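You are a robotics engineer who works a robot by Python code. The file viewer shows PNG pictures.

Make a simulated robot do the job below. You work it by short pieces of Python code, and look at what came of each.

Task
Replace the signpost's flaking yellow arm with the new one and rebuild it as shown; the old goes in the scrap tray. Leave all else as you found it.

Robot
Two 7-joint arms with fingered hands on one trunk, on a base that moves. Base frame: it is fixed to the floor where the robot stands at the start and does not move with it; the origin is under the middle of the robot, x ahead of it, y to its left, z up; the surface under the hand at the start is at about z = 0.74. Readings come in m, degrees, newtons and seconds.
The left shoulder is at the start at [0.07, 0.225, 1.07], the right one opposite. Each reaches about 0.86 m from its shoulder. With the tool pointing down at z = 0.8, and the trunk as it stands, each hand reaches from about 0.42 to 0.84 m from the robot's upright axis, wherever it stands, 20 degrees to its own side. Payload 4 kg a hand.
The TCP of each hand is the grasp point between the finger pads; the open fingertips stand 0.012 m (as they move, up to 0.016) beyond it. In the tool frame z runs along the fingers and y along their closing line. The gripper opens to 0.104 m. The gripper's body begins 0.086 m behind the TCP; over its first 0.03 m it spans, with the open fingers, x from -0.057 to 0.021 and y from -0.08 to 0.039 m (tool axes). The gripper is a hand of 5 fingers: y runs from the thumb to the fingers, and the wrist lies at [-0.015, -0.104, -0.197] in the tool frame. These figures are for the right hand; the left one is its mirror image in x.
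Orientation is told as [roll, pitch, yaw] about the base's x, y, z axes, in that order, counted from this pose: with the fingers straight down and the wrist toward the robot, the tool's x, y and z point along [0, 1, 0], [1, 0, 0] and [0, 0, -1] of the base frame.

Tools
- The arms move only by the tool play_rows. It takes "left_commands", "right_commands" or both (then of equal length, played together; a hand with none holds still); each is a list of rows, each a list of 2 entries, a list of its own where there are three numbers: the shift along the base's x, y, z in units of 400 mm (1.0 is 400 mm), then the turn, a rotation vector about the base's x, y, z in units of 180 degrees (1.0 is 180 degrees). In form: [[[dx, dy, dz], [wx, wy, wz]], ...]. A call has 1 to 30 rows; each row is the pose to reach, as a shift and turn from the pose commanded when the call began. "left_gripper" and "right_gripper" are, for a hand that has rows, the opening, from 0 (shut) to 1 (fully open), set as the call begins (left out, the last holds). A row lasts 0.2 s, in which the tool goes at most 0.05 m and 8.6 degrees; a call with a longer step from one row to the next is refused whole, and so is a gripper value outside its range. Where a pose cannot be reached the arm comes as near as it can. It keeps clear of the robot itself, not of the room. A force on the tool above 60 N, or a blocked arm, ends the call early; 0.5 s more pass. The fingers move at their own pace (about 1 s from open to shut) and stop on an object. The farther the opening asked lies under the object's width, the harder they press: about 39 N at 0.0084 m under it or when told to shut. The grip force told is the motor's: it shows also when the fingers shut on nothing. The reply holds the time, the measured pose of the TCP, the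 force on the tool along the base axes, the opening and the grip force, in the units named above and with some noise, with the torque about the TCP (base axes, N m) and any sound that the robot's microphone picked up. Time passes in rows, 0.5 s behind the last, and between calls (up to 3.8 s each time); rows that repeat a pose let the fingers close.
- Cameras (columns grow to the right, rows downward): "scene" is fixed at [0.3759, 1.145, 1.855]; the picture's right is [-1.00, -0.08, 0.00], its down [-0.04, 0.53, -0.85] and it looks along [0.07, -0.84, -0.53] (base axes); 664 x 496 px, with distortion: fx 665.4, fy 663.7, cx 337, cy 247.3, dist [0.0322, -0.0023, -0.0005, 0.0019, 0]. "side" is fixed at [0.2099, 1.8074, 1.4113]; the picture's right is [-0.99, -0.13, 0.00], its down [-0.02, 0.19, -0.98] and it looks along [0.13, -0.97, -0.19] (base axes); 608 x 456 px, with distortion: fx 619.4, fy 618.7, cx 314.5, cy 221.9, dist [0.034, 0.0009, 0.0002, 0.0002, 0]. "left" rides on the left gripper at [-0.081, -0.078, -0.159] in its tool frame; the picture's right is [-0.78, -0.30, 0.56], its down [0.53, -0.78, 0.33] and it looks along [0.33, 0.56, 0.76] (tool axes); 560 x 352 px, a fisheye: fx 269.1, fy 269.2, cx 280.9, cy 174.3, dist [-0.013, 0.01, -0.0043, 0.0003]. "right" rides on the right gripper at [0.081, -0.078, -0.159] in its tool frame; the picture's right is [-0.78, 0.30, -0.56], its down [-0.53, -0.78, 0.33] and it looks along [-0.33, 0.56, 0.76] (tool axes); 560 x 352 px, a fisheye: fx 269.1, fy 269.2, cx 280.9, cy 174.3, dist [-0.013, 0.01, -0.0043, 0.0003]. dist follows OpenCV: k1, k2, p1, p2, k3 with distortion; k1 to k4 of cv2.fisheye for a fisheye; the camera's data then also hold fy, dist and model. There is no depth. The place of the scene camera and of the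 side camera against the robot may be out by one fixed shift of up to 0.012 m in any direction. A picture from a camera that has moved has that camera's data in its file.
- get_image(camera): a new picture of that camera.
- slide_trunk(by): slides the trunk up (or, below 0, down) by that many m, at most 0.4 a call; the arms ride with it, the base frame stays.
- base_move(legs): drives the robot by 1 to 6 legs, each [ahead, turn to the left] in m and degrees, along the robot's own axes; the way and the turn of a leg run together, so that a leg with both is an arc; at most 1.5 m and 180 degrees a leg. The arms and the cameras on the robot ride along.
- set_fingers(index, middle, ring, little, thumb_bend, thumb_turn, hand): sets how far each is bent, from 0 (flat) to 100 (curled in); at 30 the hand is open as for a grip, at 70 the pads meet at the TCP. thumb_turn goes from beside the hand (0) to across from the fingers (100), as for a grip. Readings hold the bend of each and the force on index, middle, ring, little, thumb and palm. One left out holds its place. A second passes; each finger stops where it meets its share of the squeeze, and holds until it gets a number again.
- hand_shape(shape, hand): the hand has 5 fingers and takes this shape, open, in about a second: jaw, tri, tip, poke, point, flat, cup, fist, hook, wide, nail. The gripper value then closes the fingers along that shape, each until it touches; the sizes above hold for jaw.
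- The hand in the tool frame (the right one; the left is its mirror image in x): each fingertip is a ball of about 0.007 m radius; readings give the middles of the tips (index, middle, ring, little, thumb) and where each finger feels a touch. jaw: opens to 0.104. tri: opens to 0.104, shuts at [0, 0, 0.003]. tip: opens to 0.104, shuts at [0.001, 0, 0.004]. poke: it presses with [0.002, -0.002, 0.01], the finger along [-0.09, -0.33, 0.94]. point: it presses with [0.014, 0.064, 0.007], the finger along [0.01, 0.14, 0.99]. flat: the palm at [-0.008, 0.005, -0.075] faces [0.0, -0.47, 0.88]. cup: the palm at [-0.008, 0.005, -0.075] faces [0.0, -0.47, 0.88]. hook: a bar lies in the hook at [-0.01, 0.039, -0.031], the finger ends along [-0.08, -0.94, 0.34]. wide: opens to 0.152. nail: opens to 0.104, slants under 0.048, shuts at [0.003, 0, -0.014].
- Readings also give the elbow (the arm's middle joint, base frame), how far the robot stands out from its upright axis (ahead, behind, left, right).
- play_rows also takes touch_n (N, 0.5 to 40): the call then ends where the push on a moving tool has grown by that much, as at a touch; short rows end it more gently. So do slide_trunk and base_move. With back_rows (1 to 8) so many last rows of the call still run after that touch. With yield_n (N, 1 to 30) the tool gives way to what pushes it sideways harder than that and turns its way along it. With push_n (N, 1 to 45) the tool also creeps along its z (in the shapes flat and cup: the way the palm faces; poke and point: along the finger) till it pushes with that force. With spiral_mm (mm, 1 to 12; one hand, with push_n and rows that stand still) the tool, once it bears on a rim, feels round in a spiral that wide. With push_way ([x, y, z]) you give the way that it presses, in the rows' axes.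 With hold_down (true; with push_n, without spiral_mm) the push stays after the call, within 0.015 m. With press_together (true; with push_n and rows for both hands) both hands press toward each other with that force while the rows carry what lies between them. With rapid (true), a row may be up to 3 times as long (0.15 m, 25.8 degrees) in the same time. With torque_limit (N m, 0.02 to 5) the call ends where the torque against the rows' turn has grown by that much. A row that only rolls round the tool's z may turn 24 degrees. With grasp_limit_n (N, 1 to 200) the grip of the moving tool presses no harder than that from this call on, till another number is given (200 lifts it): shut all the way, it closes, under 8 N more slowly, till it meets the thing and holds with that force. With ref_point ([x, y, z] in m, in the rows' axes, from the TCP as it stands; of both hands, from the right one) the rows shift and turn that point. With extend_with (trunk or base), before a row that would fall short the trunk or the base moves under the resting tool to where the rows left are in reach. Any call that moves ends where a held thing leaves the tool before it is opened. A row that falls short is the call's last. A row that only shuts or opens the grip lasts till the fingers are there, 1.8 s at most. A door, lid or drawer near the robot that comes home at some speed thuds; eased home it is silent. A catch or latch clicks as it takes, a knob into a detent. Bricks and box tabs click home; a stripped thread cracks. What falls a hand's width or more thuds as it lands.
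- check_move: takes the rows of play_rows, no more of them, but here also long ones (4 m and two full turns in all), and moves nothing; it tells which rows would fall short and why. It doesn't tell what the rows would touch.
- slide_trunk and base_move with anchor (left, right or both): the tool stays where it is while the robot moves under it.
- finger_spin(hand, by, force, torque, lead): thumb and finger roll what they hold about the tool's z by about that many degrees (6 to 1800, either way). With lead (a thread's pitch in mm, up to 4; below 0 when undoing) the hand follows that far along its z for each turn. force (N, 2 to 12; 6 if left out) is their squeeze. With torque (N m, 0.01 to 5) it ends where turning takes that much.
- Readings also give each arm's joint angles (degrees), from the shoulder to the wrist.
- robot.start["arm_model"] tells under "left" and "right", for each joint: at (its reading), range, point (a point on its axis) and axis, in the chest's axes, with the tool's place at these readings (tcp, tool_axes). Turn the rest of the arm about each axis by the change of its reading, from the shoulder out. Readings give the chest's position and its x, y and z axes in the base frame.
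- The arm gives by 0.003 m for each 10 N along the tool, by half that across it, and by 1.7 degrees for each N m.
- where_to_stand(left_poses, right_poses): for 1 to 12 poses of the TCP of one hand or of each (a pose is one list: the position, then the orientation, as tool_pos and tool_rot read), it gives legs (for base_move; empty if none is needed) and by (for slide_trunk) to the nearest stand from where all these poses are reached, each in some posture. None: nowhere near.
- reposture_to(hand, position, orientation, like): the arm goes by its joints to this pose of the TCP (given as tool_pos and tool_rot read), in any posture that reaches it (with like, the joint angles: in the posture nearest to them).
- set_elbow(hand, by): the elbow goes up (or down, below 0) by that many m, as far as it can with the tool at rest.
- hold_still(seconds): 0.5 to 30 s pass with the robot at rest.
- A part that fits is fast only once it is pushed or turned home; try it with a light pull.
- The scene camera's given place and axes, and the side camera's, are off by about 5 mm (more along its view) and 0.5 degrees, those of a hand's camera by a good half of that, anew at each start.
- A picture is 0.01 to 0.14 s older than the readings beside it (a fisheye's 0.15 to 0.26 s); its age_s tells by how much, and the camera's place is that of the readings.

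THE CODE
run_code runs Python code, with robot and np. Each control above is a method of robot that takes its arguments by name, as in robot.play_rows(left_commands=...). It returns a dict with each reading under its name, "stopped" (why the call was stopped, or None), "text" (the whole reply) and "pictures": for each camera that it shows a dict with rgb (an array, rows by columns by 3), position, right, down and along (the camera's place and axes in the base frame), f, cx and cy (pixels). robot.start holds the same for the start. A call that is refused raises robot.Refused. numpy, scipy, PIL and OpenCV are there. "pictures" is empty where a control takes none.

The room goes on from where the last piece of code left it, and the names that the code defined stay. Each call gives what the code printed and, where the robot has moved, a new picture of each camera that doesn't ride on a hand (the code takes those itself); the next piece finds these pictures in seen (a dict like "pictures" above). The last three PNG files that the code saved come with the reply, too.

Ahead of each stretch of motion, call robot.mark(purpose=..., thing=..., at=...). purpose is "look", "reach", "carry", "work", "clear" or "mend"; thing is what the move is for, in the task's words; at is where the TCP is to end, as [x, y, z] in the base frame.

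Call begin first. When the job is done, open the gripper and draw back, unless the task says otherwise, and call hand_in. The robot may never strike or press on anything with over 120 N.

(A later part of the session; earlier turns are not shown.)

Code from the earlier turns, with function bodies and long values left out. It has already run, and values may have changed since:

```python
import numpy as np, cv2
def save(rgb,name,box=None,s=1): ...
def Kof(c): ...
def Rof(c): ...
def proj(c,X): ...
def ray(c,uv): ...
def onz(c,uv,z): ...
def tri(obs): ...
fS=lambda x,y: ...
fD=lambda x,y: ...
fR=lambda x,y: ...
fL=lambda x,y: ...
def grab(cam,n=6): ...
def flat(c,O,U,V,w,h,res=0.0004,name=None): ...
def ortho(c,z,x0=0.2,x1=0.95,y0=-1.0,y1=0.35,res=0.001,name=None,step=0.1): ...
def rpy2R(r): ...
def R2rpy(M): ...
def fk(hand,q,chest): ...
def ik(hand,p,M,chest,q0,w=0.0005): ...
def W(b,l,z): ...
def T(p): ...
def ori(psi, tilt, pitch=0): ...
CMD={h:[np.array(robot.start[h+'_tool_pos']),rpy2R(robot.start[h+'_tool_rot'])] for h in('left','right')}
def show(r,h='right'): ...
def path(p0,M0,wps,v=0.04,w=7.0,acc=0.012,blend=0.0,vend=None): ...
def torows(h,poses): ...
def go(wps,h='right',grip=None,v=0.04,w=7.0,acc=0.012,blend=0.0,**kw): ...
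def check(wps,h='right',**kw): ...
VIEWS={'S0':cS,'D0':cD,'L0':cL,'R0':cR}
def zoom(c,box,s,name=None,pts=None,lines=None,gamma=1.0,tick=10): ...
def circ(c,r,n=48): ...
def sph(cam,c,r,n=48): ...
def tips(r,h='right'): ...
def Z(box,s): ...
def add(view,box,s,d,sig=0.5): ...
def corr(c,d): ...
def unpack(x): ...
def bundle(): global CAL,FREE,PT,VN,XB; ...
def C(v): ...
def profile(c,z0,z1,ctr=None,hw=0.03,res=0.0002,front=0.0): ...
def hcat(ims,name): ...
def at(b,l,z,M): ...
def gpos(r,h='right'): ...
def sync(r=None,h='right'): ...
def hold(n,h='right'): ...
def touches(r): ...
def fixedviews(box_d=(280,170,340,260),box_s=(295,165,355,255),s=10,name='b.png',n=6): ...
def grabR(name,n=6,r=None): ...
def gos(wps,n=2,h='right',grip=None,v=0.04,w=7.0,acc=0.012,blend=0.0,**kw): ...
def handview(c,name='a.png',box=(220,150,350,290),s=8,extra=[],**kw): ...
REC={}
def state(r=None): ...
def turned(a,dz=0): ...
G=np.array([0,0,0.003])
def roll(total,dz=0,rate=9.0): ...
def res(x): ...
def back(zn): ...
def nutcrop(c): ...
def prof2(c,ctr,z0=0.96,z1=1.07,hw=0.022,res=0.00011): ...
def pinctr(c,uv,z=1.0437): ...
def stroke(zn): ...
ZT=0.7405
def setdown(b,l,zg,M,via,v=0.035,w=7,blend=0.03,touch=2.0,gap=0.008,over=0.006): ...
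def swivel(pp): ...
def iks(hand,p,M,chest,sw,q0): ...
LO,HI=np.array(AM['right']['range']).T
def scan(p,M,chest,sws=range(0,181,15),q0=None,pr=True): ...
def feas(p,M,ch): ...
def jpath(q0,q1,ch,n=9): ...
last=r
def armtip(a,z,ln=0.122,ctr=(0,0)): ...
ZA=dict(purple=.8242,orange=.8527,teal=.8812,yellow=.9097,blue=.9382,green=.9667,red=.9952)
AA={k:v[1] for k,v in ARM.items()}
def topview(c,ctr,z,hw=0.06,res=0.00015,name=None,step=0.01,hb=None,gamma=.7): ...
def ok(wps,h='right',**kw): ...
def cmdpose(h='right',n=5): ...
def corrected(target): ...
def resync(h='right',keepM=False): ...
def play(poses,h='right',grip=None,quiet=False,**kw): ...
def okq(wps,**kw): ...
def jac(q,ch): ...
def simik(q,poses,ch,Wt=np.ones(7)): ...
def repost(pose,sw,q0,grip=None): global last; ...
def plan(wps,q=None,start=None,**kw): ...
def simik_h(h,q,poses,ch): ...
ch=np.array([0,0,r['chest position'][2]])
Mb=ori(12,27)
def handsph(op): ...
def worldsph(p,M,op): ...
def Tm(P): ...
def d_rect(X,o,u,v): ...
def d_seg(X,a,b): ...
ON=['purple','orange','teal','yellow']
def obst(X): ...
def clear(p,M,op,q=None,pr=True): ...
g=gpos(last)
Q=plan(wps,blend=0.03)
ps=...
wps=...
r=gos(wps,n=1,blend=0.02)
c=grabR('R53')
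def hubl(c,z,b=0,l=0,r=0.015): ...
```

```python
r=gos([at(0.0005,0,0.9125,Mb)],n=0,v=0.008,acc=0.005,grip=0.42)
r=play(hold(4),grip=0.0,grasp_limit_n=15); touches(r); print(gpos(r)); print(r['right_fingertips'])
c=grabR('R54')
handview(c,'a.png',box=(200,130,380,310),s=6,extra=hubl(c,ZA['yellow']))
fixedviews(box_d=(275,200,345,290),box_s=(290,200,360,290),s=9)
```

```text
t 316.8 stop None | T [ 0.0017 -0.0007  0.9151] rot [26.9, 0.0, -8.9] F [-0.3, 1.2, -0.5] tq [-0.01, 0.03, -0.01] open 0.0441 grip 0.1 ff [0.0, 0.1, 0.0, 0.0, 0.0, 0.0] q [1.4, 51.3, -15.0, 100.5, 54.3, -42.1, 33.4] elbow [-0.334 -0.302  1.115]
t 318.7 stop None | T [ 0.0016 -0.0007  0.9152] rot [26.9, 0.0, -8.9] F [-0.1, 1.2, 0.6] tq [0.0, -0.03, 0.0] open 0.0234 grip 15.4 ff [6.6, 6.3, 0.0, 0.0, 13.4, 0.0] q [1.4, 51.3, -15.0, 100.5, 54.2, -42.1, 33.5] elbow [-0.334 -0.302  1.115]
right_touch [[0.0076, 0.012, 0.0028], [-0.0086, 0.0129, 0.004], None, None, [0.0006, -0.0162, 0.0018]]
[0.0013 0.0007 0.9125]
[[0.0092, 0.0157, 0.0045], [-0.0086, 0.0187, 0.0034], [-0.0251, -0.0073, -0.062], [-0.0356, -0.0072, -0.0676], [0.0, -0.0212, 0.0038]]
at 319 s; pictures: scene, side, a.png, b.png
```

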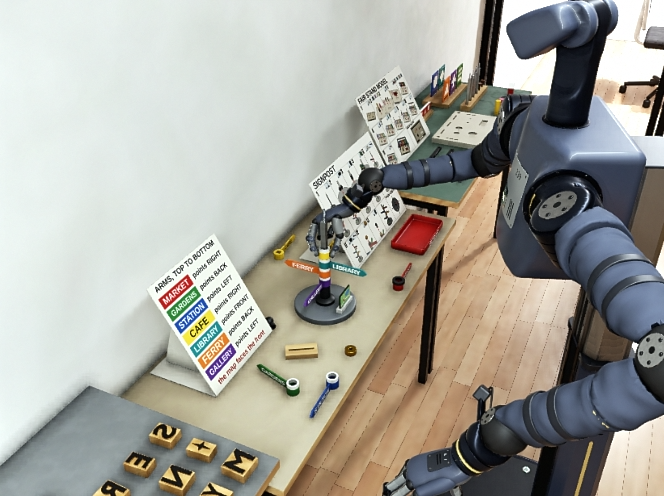

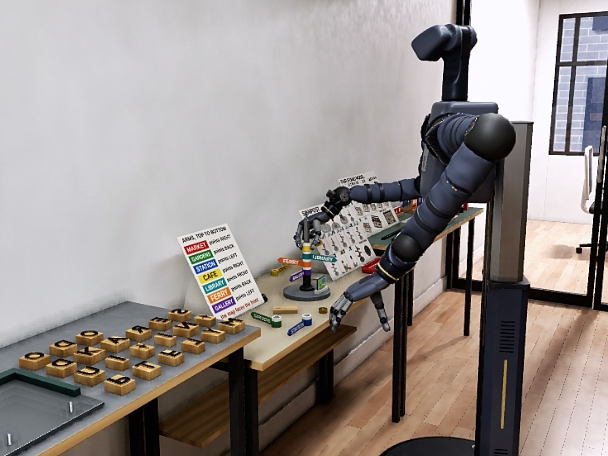

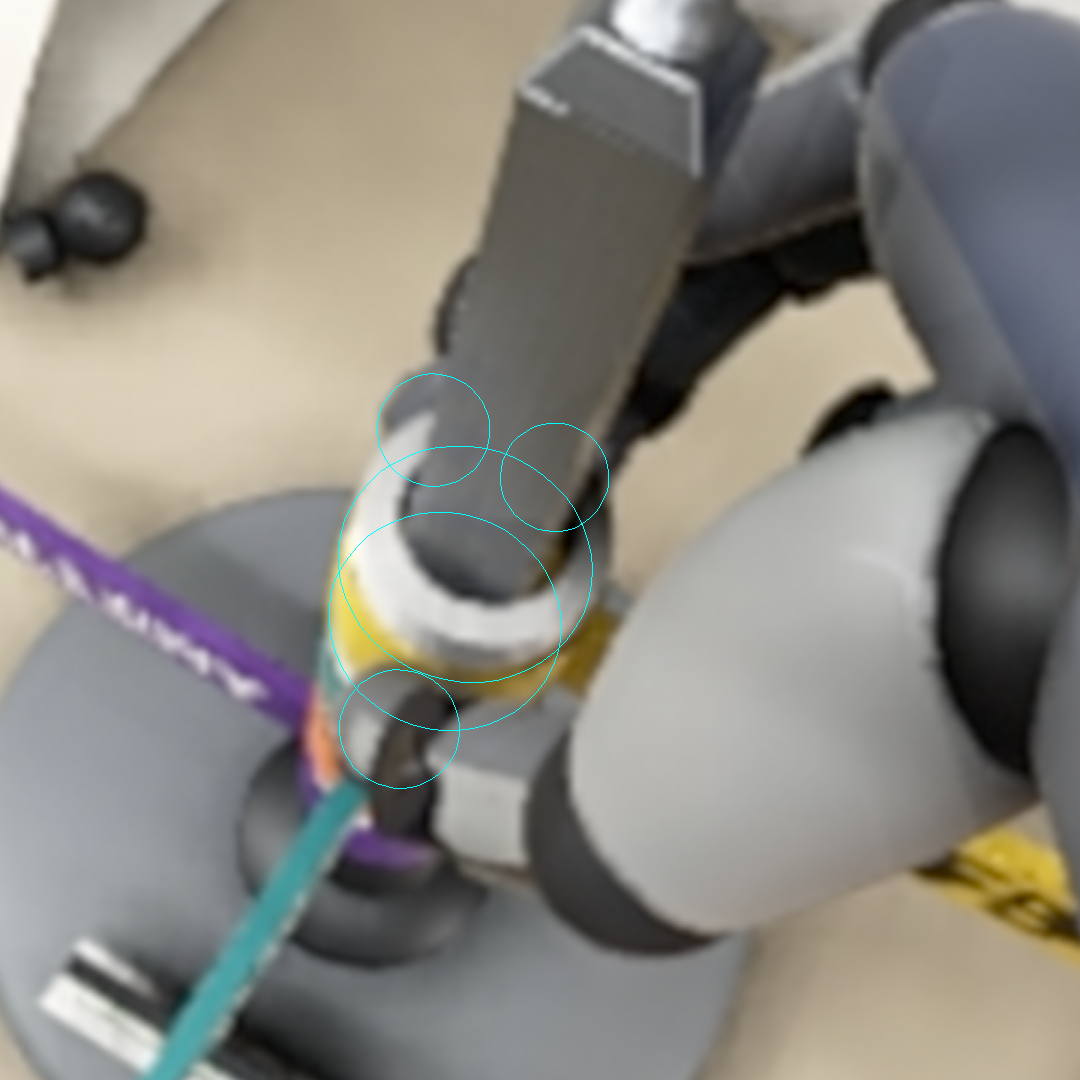

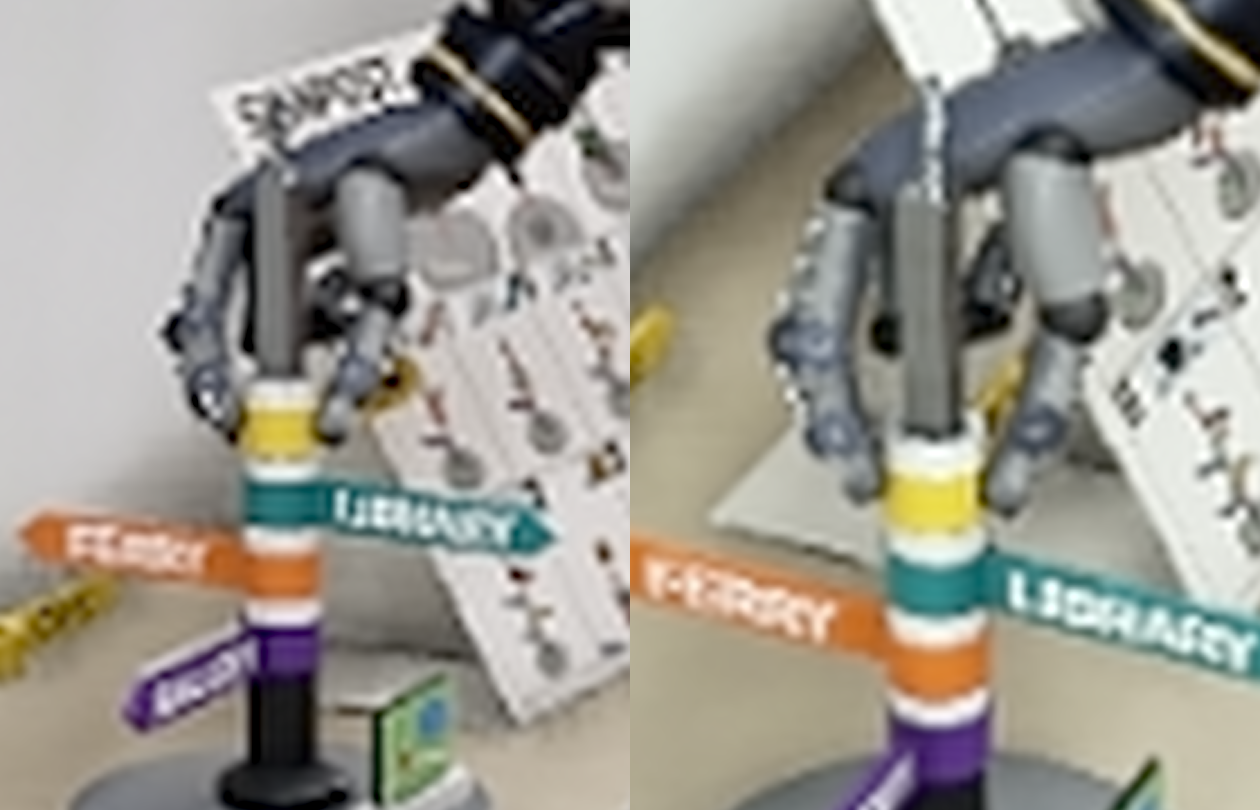

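```python
REC['yellow_post']=state()
robot.mark(purpose='carry',thing='old yellow arm',at=W(-0.108,-0.39,0.76).tolist())
p0,M0=CMD['right']
r=go([(p0+[0,0,0.085],M0)],v=0.005,acc=0.004,touch_n=4); touches(r); print(gpos(r))
c=grabR('R55',4)
if not r['stopped']:
    r=go([(p0+[0,0,0.157],M0)],v=0.005,acc=0.004,touch_n=4); touches(r); print(gpos(r))
c2=grabR('R56',4)
hcat([handview(c,None,box=(200,130,380,310),s=4),handview(c2,None,box=(200,130,380,310),s=4)],'a.png')
fixedviews(box_d=(275,170,345,260),box_s=(290,160,360,250),s=9)
```

```text
t 322.6 stop None | T [ 0.0005 -0.0009  1.0005] rot [26.8, 0.0, -8.9] F [-1.0, 2.9, -0.8] tq [-0.01, 0.03, -0.03] open 0.0228 grip 14.4 ff [7.3, 6.5, 0.1, 0.1, 13.9, 0.0] q [3.3, 57.9, -10.0, 110.2, 57.6, -51.2, 40.5] elbow [-0.32  -0.325  1.149]
right_touch [[0.008, 0.0114, 0.0037], [-0.0071, 0.0139, 0.0043], None, None, [-0.0011, -0.0157, 0.0015]]
[0.0002 0.0005 0.9978]
t 326.0 stop None | T [ 0.001  -0.0022  1.0724] rot [26.8, 0.0, -8.9] F [-0.7, 0.0, 0.0] tq [0.01, 0.03, 0.01] open 0.023 grip 14.7 ff [7.8, 7.0, 0.0, 0.0, 14.5, 0.0] q [8.3, 62.9, -6.6, 115.2, 63.1, -58.9, 44.6] elbow [-0.302 -0.332  1.178]
right_touch [[0.0082, 0.0115, 0.0031], [-0.0078, 0.0139, 0.0047], None, None, [0.0, -0.0156, 0.0013]]
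[ 0.0007 -0.0009  1.0697]
at 326 s; pictures: scene, side, a.png, b.png
```

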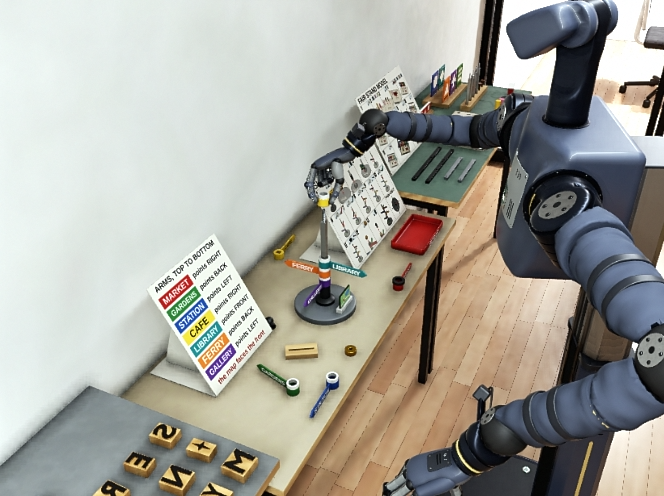

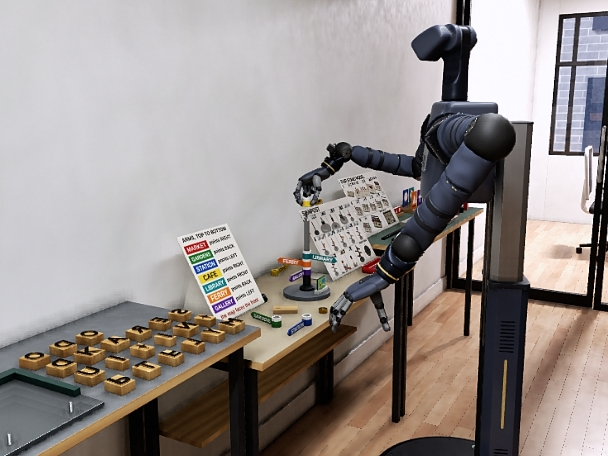

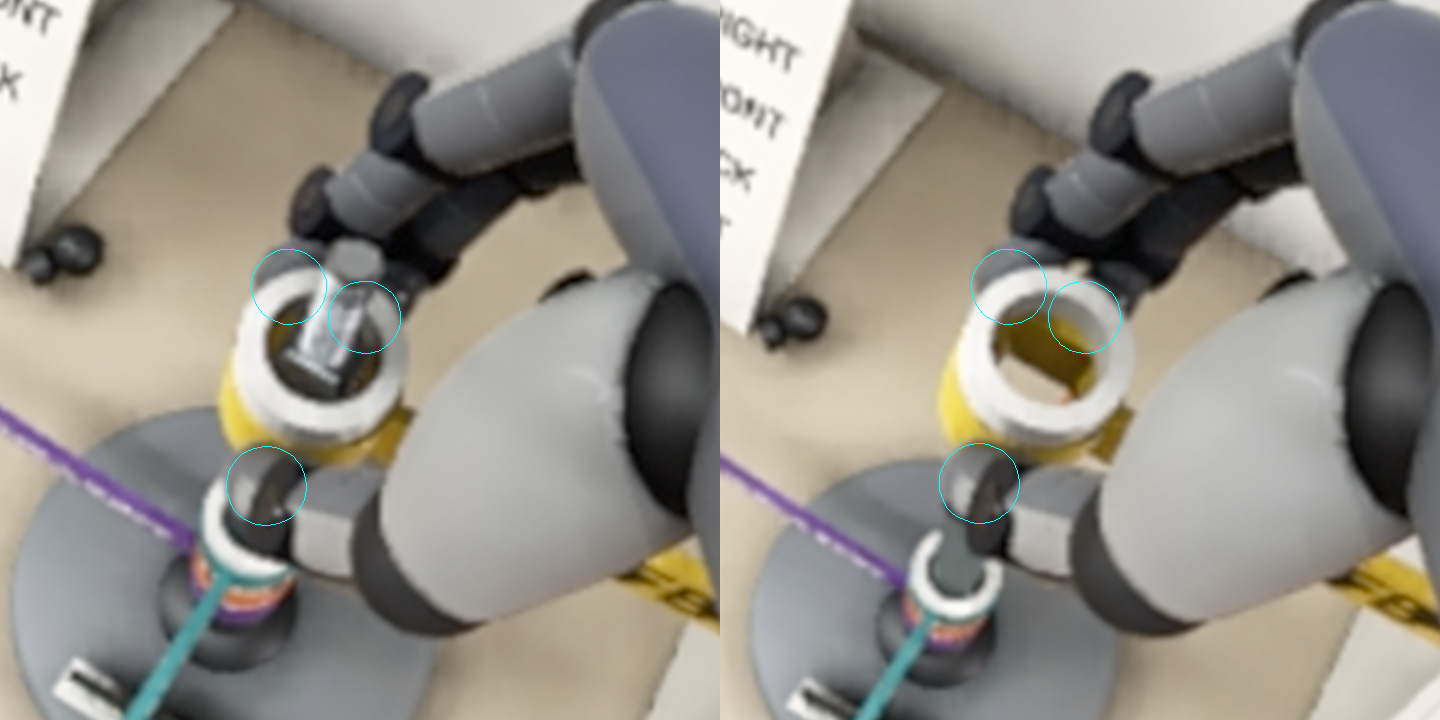

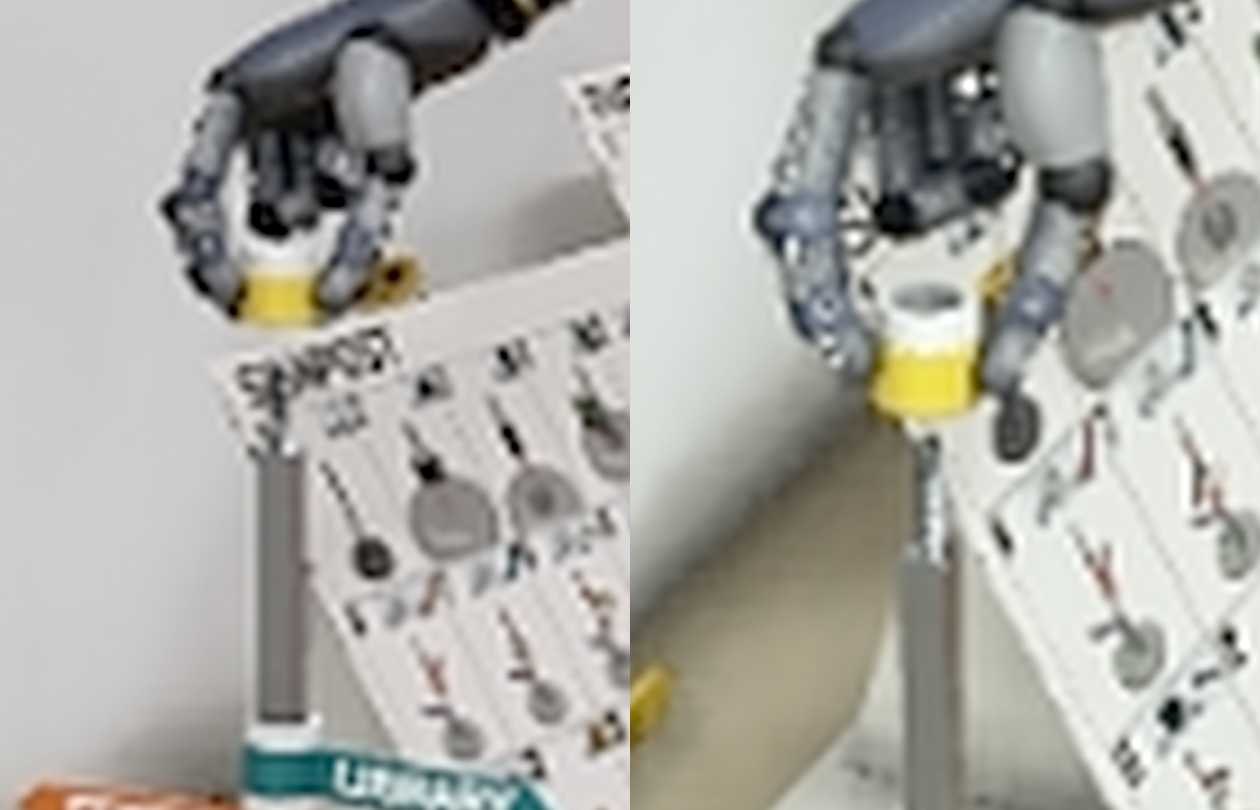

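```python
ON=['purple','orange','teal']
NH=np.array([0.236,-0.159,0.7525]); NA=-85
ch0=ch.copy()
def clearq(p,M,op,q,chest):
    X,r=worldsph(p,M,op); r=r.copy(); r[[2,3,4,9,10,11,26,27,28]]+=0.004
    pp=fk('right',q,chest)[2]; F=np.array([pp[3]+(pp[5]-pp[3])*s for s in np.linspace(0,1,8)]); X=np.r_[X,F]; r=np.r_[r,np.linspace(.058,.045,8)]
    Xt=Tm(X); D=obst(Xt); a=np.radians(NA); u=np.array([np.cos(a),np.sin(a),0])
    D['new']=d_rect(Xt,np.r_[NH[:2],ZT]+u*0.015,u*0.107,(0,0,.021))-.002
    D.pop('table')
    return {k:(round(float((v-r).min()),4),int((v-r).argmin())) for k,v in D.items()}
for cz in (1.22,1.15):
  chest=np.array([0,0,cz]); print('chest',cz)
  for psi in (-30,-20,-10):
    for tilt in (-5,-15,-25):
      for pitch in (-10,-20):
        p,M=at(*NH,ori(psi,tilt,pitch))
        q,e=iks('right',p,M,chest,-55,np.array([30,30,-20,50,60,-40,40.]))
        c=clearq(p,M,0.042,q,chest)
        print(psi,tilt,pitch,'e',round(e,3),q.round(),{k:v for k,v in c.items() if v[0]<0.03})
```

```text
chest 1.22
-30 -5 -10 e 0.0 [ 51.  28. -40.  26.   3. -45.  66.] {'wall': (-0.0076, 2), 'new': (0.0079, 7)}
-30 -5 -20 e 0.0 [ 44.  29. -39.  35. -14. -47.  80.] {'wall': (-0.0036, 2), 'orange': (0.0202, 30), 'new': (0.0069, 7)}
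-30 -15 -10 e 0.071 [ 59.  20. -44.   7.  -4. -44.  66.] {'post': (0.0054, 36), 'wall': (-0.0103, 4), 'new': (0.0078, 7)}
-30 -15 -20 e 0.001 [ 56.  18. -43.   7. -21. -44.  82.] {'post': (-0.0083, 36), 'wall': (-0.0057, 2), 'orange': (0.0115, 39), 'new': (0.0066, 7)}
-30 -25 -10 e 0.234 [ 59.  18. -45.   8.  -9. -50.  65.] {'post': (-0.0112, 36), 'wall': (-0.0143, 4), 'orange': (0.026, 24), 'new': (0.0078, 7)}
-30 -25 -20 e 0.182 [ 57.  16. -45.   7. -23. -50.  79.] {'post': (-0.0222, 36), 'wall': (-0.0077, 2), 'orange': (-0.0099, 24), 'teal': (0.028, 37), 'new': (0.0067, 7)}
-20 -5 -10 e 0.0 [ 46.  32. -37.  34.   7. -41.  55.] {'wall': (-0.0084, 2), 'sheet': (0.0232, 38), 'new': (0.0117, 7)}
-20 -5 -20 e 0.0 [ 39.  33. -34.  41. -12. -39.  71.] {'wall': (-0.004, 2), 'orange': (0.0014, 30), 'new': (0.0106, 7)}
-20 -15 -10 e 0.0 [ 53.  26. -42.  22.  -1. -44.  56.] {'wall': (-0.0097, 2), 'orange': (0.0292, 30), 'new': (0.0115, 7)}
-20 -15 -20 e 0.0 [ 45.  28. -39.  33. -17. -46.  72.] {'post': (0.0289, 37), 'wall': (-0.0057, 2), 'orange': (0.0081, 30), 'new': (0.0102, 7)}
-20 -25 -10 e 0.087 [ 58.  19. -44.   7. -10. -43.  59.] {'post': (-0.0037, 36), 'wall': (-0.012, 4), 'orange': (0.0281, 24), 'new': (0.0114, 7)}
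-20 -25 -20 e 0.016 [ 56.  17. -43.   7. -26. -43.  76.] {'post': (-0.0127, 36), 'wall': (-0.0074, 2), 'orange': (0.0013, 39), 'teal': (0.0269, 37), 'new': (0.0101, 7)}
-10 -5 -10 e 0.0 [ 43.  35. -34.  37.  15. -35.  40.] {'wall': (-0.008, 2), 'sheet': (0.0006, 39), 'orange': (0.0285, 30), 'new': (0.0148, 7)}
-10 -5 -20 e 0.0 [ 36.  35. -30.  44.  -5. -30.  59.] {'wall': (-0.0034, 2), 'sheet': (0.0058, 39), 'orange': (0.009, 30), 'new': (0.0136, 7)}
-10 -15 -10 e 0.0 [ 47.  31. -38.  33.   3. -40.  46.] {'wall': (-0.0089, 2), 'orange': (0.007, 30), 'new': (0.0146, 7)}
-10 -15 -20 e 0.0 [ 39.  32. -35.  41. -14. -39.  63.] {'wall': (-0.0047, 2), 'orange': (-0.0158, 30), 'new': (0.0132, 7)}
-10 -25 -10 e 0.0 [ 52.  25. -42.  22.  -7. -43.  50.] {'post': (0.0235, 36), 'wall': (-0.0097, 2), 'orange': (0.0094, 30), 'new': (0.0144, 7)}
-10 -25 -20 e 0.0 [ 44.  27. -40.  32. -22. -44.  65.] {'post': (0.0226, 37), 'wall': (-0.006, 2), 'orange': (-0.0041, 30), 'new': (0.013, 7)}
chest 1.15
-30 -5 -10 e 0.0 [ 48.  36. -37.  46.   7. -59.  62.] {'wall': (-0.0076, 2), 'new': (0.0079, 7)}
-30 -5 -20 e 0.0 [ 42.  36. -36.  53.  -7. -59.  72.] {'wall': (-0.0036, 2), 'orange': (0.0202, 30), 'new': (0.0069, 7)}
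-30 -15 -10 e 0.0 [ 55.  30. -42.  35.   2. -63.  59.] {'wall': (-0.0103, 4), 'new': (0.0078, 7)}
-30 -15 -20 e 0.0 [ 49.  31. -41.  43. -11. -64.  70.] {'post': (0.0201, 37), 'wall': (-0.0057, 2), 'orange': (0.0114, 39), 'new': (0.0066, 7)}
-30 -25 -10 e 0.018 [ 66.  18. -46.   7.  -5. -57.  58.] {'post': (-0.0158, 35), 'wall': (-0.0143, 4), 'orange': (0.0235, 39), 'new': (0.0078, 7)}
-30 -25 -20 e 0.0 [ 57.  23. -46.  25. -15. -65.  68.] {'post': (-0.0118, 36), 'wall': (-0.0077, 2), 'orange': (-0.012, 39), 'teal': (0.0149, 36), 'new': (0.0067, 7)}
-20 -5 -10 e 0.0 [ 45.  39. -34.  51.  11. -53.  51.] {'wall': (-0.0084, 2), 'sheet': (0.0169, 38), 'new': (0.0117, 7)}
-20 -5 -20 e 0.0 [ 38.  39. -31.  58.  -4. -50.  63.] {'wall': (-0.004, 2), 'sheet': (0.028, 38), 'orange': (0.0014, 30), 'new': (0.0106, 7)}
-20 -15 -10 e 0.0 [ 49.  35. -39.  45.   4. -59.  51.] {'wall': (-0.0097, 2), 'orange': (0.0292, 30), 'new': (0.0115, 7)}
-20 -15 -20 e 0.0 [ 43.  35. -37.  52.  -9. -58.  62.] {'wall': (-0.0057, 2), 'orange': (0.0081, 30), 'new': (0.0102, 7)}
-20 -25 -10 e 0.0 [ 55.  29. -43.  35.  -2. -62.  50.] {'post': (0.0201, 36), 'wall': (-0.012, 4), 'orange': (0.0261, 39), 'new': (0.0114, 7)}
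-20 -25 -20 e 0.0 [ 48.  30. -41.  43. -15. -63.  61.] {'post': (0.0131, 37), 'wall': (-0.0074, 2), 'orange': (0.0002, 39), 'teal': (0.0296, 37), 'new': (0.0101, 7)}
-10 -5 -10 e 0.0 [ 42.  41. -31.  53.  18. -47.  39.] {'wall': (-0.008, 2), 'sheet': (0.0006, 39), 'orange': (0.0285, 30), 'new': (0.0148, 7)}
-10 -5 -20 e 0.0 [ 34.  41. -27.  60.   3. -42.  51.] {'wall': (-0.0034, 2), 'sheet': (0.0058, 39), 'orange': (0.009, 30), 'new': (0.0136, 7)}
-10 -15 -10 e 0.0 [ 45.  38. -35.  51.   8. -53.  41.] {'wall': (-0.0089, 2), 'sheet': (0.0257, 38), 'orange': (0.007, 30), 'new': (0.0146, 7)}
-10 -15 -20 e 0.0 [ 38.  38. -32.  58.  -6. -50.  53.] {'wall': (-0.0047, 2), 'orange': (-0.0158, 30), 'new': (0.0132, 7)}
-10 -25 -10 e 0.0 [ 48.  34. -39.  45.  -1. -58.  42.] {'wall': (-0.0097, 2), 'orange': (0.0094, 30), 'new': (0.0144, 7)}
-10 -25 -20 e 0.0 [ 42.  34. -37.  52. -13. -56.  54.] {'wall': (-0.006, 2), 'orange': (-0.0041, 30), 'new': (0.013, 7)}
at 326 s; pictures: none, as the robot has not moved
```

```python
VIEWS['Dn']=grab('side',8);VIEWS['Sn']=grab('scene',8)
cD=C('Dn');cS=C('Sn')
L=[np.array([W(b,l,0) for l in np.linspace(-2.5,1.0,40)]) for b in (0.279,0.33)]
a=zoom(cD,(250,250,500,456),5,None,lines=L,gamma=0.7)
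a.save('a.png')
print([k for k in VIEWS if k.startswith('R')])
c=C('R56'); zoom(c,(0,0,560,352),2,'b.png',gamma=0.8,lines=[np.array([W(0.279,l,ZT) for l in np.linspace(-0.6,0.5,40)])])
```

```text
['R0', 'R1', 'R2', 'R3', 'R3a', 'R4', 'R5', 'R6', 'R7', 'R8', 'R9', 'R10', 'R11', 'R12', 'R13', 'R14', 'R15', 'R16', 'R17', 'R18', 'R19', 'R20', 'R21', 'R22', 'R23_0', 'R23_1', 'R23_2', 'R23_3', 'R24', 'R25', 'R26', 'R27_0', 'R28', 'R29', 'R30', 'R31', 'R32', 'R33', 'R34', 'R35', 'R36', 'R37', 'R38', 'R39', 'R40', 'R41', 'R42', 'R43', 'R44', 'R45', 'R46', 'R47', 'R48', 'R49', 'R50', 'R51', 'R52', 'R53', 'R54', 'R55', 'R56']
at 326 s; pictures: a.png, b.png
```

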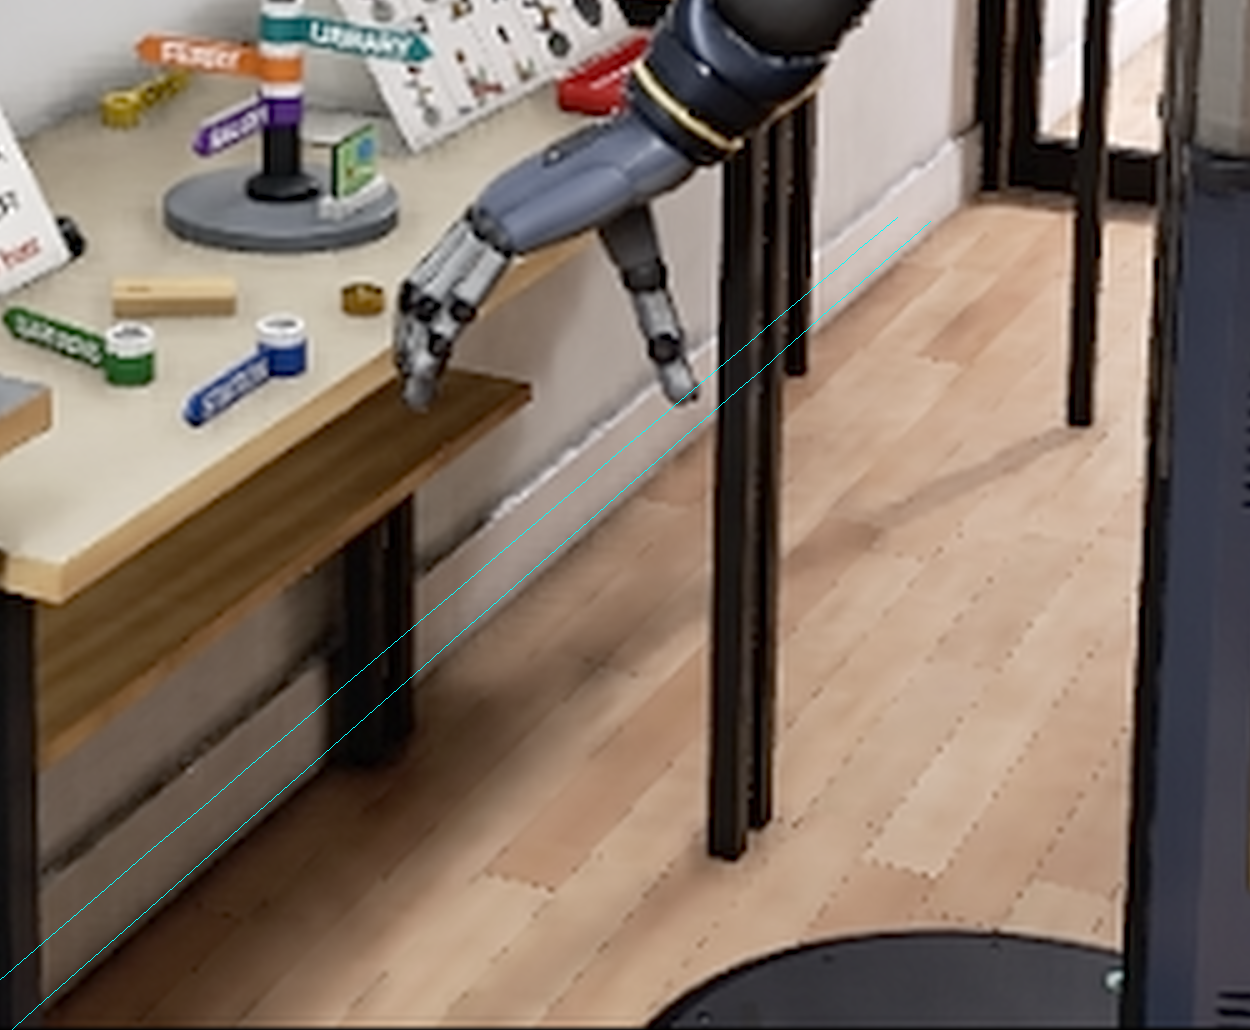

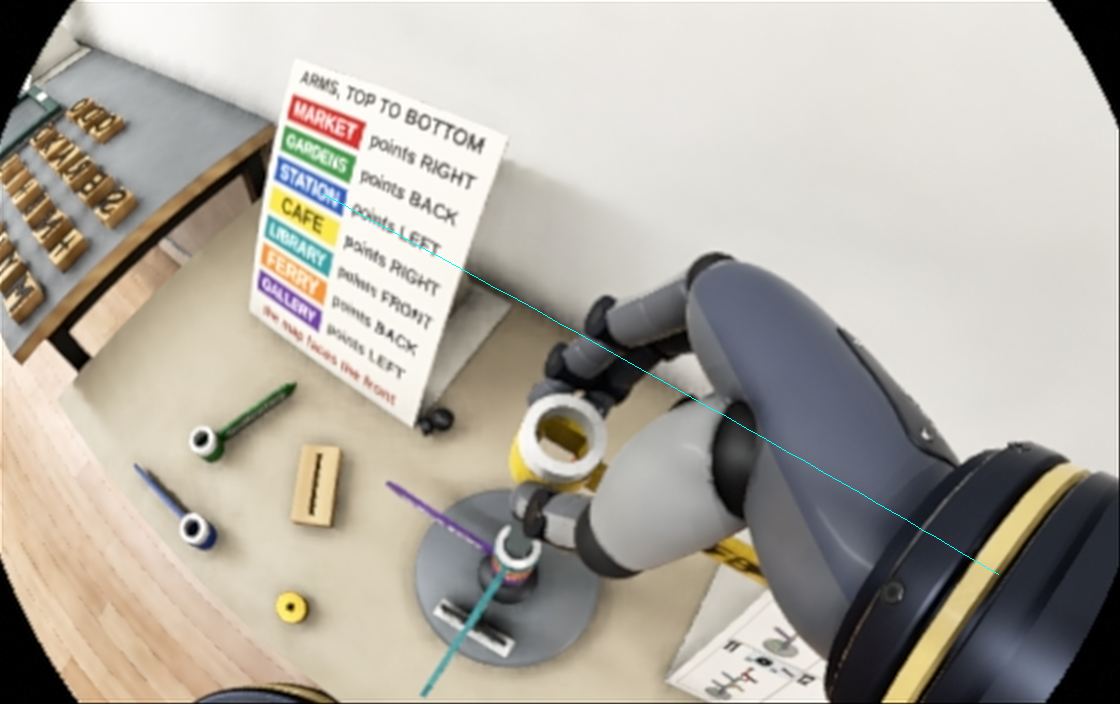

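```python
Mt=ori(2,27)
w1=[at(-0.09,-0.10,1.07,Mb),at(-0.108,-0.395,0.92,Mt)]
Q=plan(w1,v=0.03,blend=0.04); print(ok(w1,v=0.03,blend=0.04))
ps=path(*CMD['right'],w1,v=0.03,blend=0.04)
for p,q in zip(ps,Q):
    g_=T(p[0]+p[1]@G); a=np.radians(-90+R2rpy(p[1])[2]-R2rpy(Mb)[2]); tip=g_+[0.122*np.cos(a),0.122*np.sin(a),-0.013]
    c=clear(*p,0.022,q); print(g_.round(3),'tip-sheet',obst(tip[None])['sheet'].round(3),{k:v for k,v in c.items() if v[0]<0.025})
```

```text
rows 18 margin [ 23.  65.  95.  19.  66.  50. 128.] q2max 67.0 end [-36.  44.  51.  72.  98. -65. -33.] maxstep 14.0 err 0.0 sw -64
True
[-0.007 -0.008  1.07 ] tip-sheet [0.157] {'post': (0.0184, 7)}
[-0.022 -0.025  1.07 ] tip-sheet [0.165] {'post': (0.0243, 0)}
[-0.041 -0.046  1.07 ] tip-sheet [0.179] {}
[-0.061 -0.068  1.07 ] tip-sheet [0.195] {}
[-0.078 -0.09   1.068] tip-sheet [0.209] {}
[-0.088 -0.113  1.062] tip-sheet [0.216] {}
[-0.092 -0.138  1.051] tip-sheet [0.215] {}
[-0.094 -0.164  1.038] tip-sheet [0.212] {}
[-0.095 -0.189  1.025] tip-sheet [0.208] {}
[-0.097 -0.215  1.012] tip-sheet [0.205] {}
[-0.099 -0.241  0.999] tip-sheet [0.201] {}
[-0.1   -0.266  0.985] tip-sheet [0.197] {}
[-0.102 -0.292  0.972] tip-sheet [0.194] {}
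[-0.103 -0.318  0.959] tip-sheet [0.19] {}
[-0.105 -0.343  0.946] tip-sheet [0.187] {}
[-0.106 -0.368  0.933] tip-sheet [0.183] {}
[-0.107 -0.387  0.924] tip-sheet [0.181] {}
[-0.108 -0.395  0.92 ] tip-sheet [0.179] {}
at 326 s; pictures: scene, side
```

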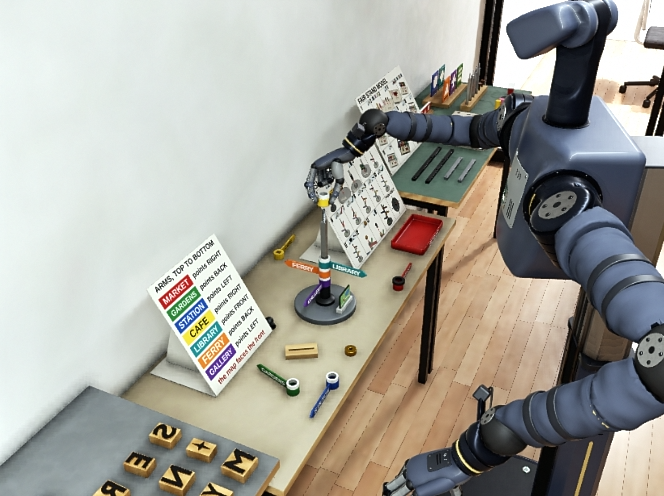

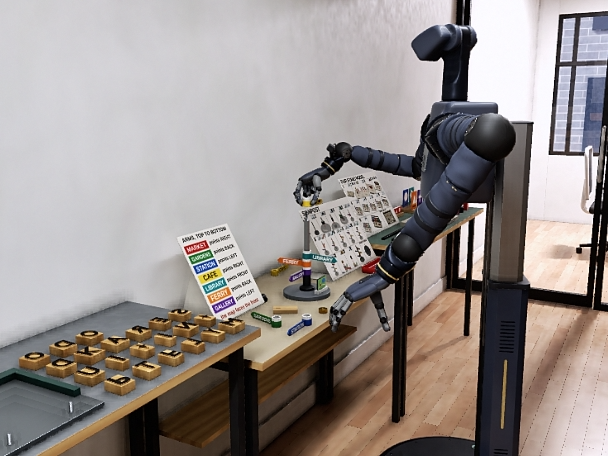

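```python
r=go(w1,v=0.03,blend=0.04,acc=0.01)
if not r['stopped']:
    r=robot.slide_trunk(by=-0.115); last=r; show(r)
    print({k:v for k,v in r.items() if 'chest' in k})
    c=grabR('R57')
    tray=np.array([W(b,l,0.76) for b,l in [(-0.162,-0.355),(-0.054,-0.355),(-0.054,-0.555),(-0.162,-0.555),(-0.162,-0.355)]])
    zoom(c,(120,60,480,352),3,'a.png',gamma=0.8,lines=[np.concatenate([np.linspace(tray[i],tray[i+1],10) for i in range(4)])])
```

```text
t 330.2 stop None | T [-0.1089 -0.3967  0.9219] rot [27.1, -0.1, -18.7] F [0.5, -0.6, 0.1] tq [0.01, -0.01, -0.01] open 0.023 grip 15.2 ff [7.8, 7.0, 0.0, 0.1, 14.2, 0.0] q [-35.4, 44.0, 51.8, 71.7, 96.6, -66.2, -33.0] elbow [-0.472 -0.347  1.134]
t 332.2 stop None | T [-0.1083 -0.3948  0.8081] rot [27.0, 0.0, -18.7] F [0.8, -0.4, -0.1] tq [0.02, -0.01, 0.03] open 0.0222 grip 15.6 ff [7.5, 7.0, 0.0, 0.1, 13.2, 0.1] q [-36.0, 44.3, 51.5, 71.8, 97.4, -65.7, -32.9] elbow [-0.473 -0.344  1.022]
{'chest position': [0.0, -0.001, 1.2113], 'chest axes': [[1.0, 0.0, -0.0001], [0.0, 1.0, 0.0], [0.0001, 0.0, 1.0]]}
at 332 s; pictures: scene, side, a.png
```

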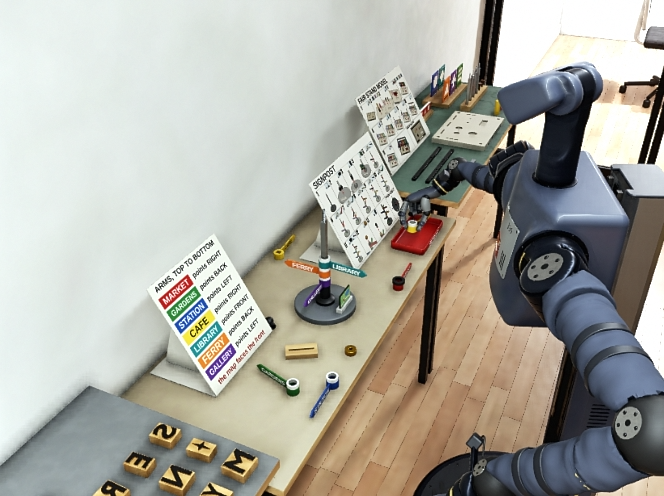

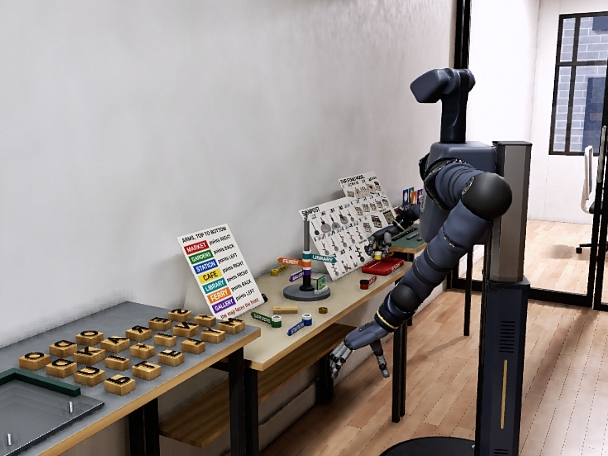

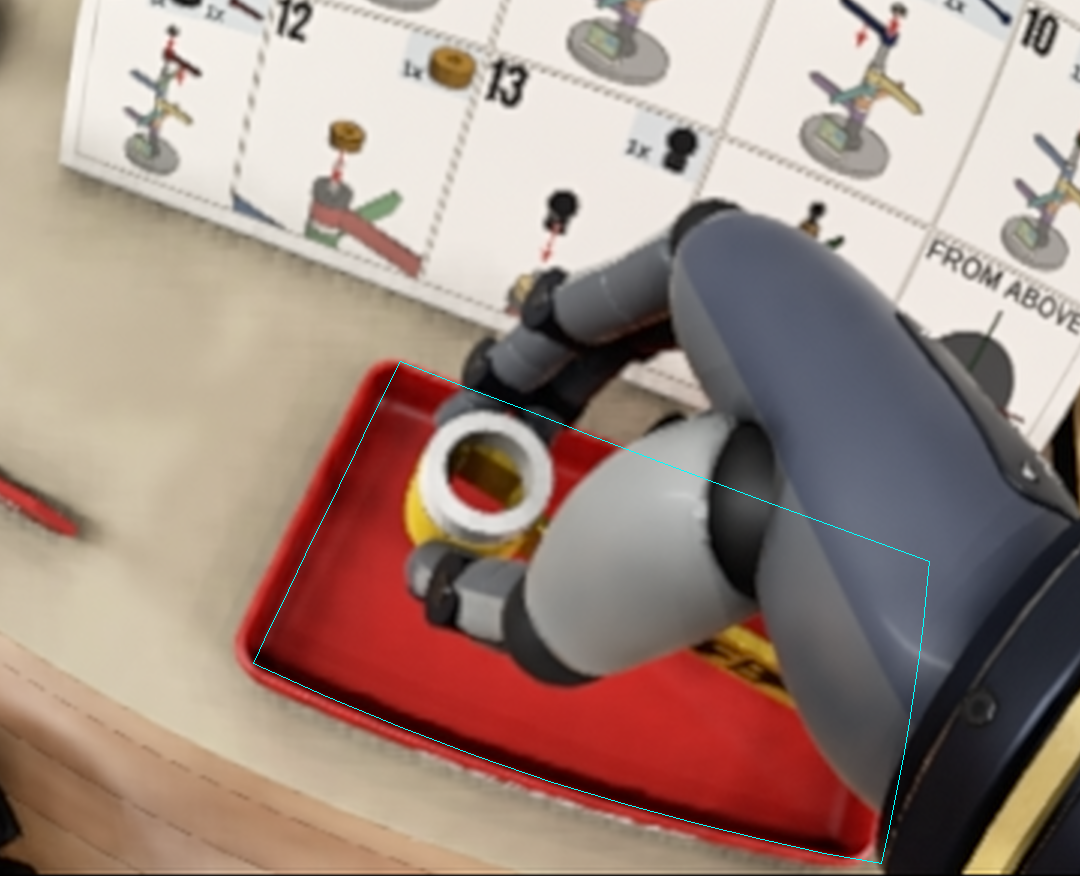

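```python
ch=np.array([0,0,1.2115]); CMD['right'][0]=CMD['right'][0]+[0,0,-0.115]; CMD['left'][0]=CMD['left'][0]+[0,0,-0.115]
print(T(cmdpose()[0][0]),T(CMD['right'][0]))
r=setdown(-0.108,-0.391,0.7565,Mt,[],v=0.02,blend=0,gap=0.008,over=0.005)
REC['old']=state(); REC['oldG']=gpos(r)
c=grabR('R58',4); handview(c,'a.png',box=(200,130,440,340),s=5)
```

```text
[-0.1081 -0.396   0.8075] [-0.108  -0.3964  0.8077]
t 333.4 stop None | T [-0.109  -0.3925  0.7671] rot [27.1, 0.0, -18.7] F [-0.3, 0.5, -0.7] tq [0.0, -0.01, 0.01] open 0.0223 grip 15.2 ff [7.6, 7.2, 0.0, 0.0, 13.4, 0.0] q [-31.1, 42.9, 47.1, 65.9, 96.7, -64.0, -38.4] elbow [-0.464 -0.332  1.005]
t 335.1 stop stopped in row 6 (right hand): the force on the tool changed by as much as was asked; the commanded pose now lies on the row's line, as far along as the tool got | T [-0.109  -0.3915  0.7592] rot [27.0, 0.0, -18.8] F [-1.0, 0.9, 0.8] tq [0.0, -0.01, 0.0] open 0.0223 grip 15.6 ff [7.4, 8.5, 0.0, 0.0, 13.9, 0.0] q [-30.2, 42.6, 46.5, 64.9, 96.5, -63.7, -39.3] elbow [-0.457 -0.331  1.004]
right_touch [[0.0065, 0.0126, 0.0029], [-0.008, 0.0145, 0.0039], None, None, [-0.0012, -0.0161, 0.0027]]
G [-0.1091 -0.3901  0.7565]
at 335 s; pictures: scene, side, a.png
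```

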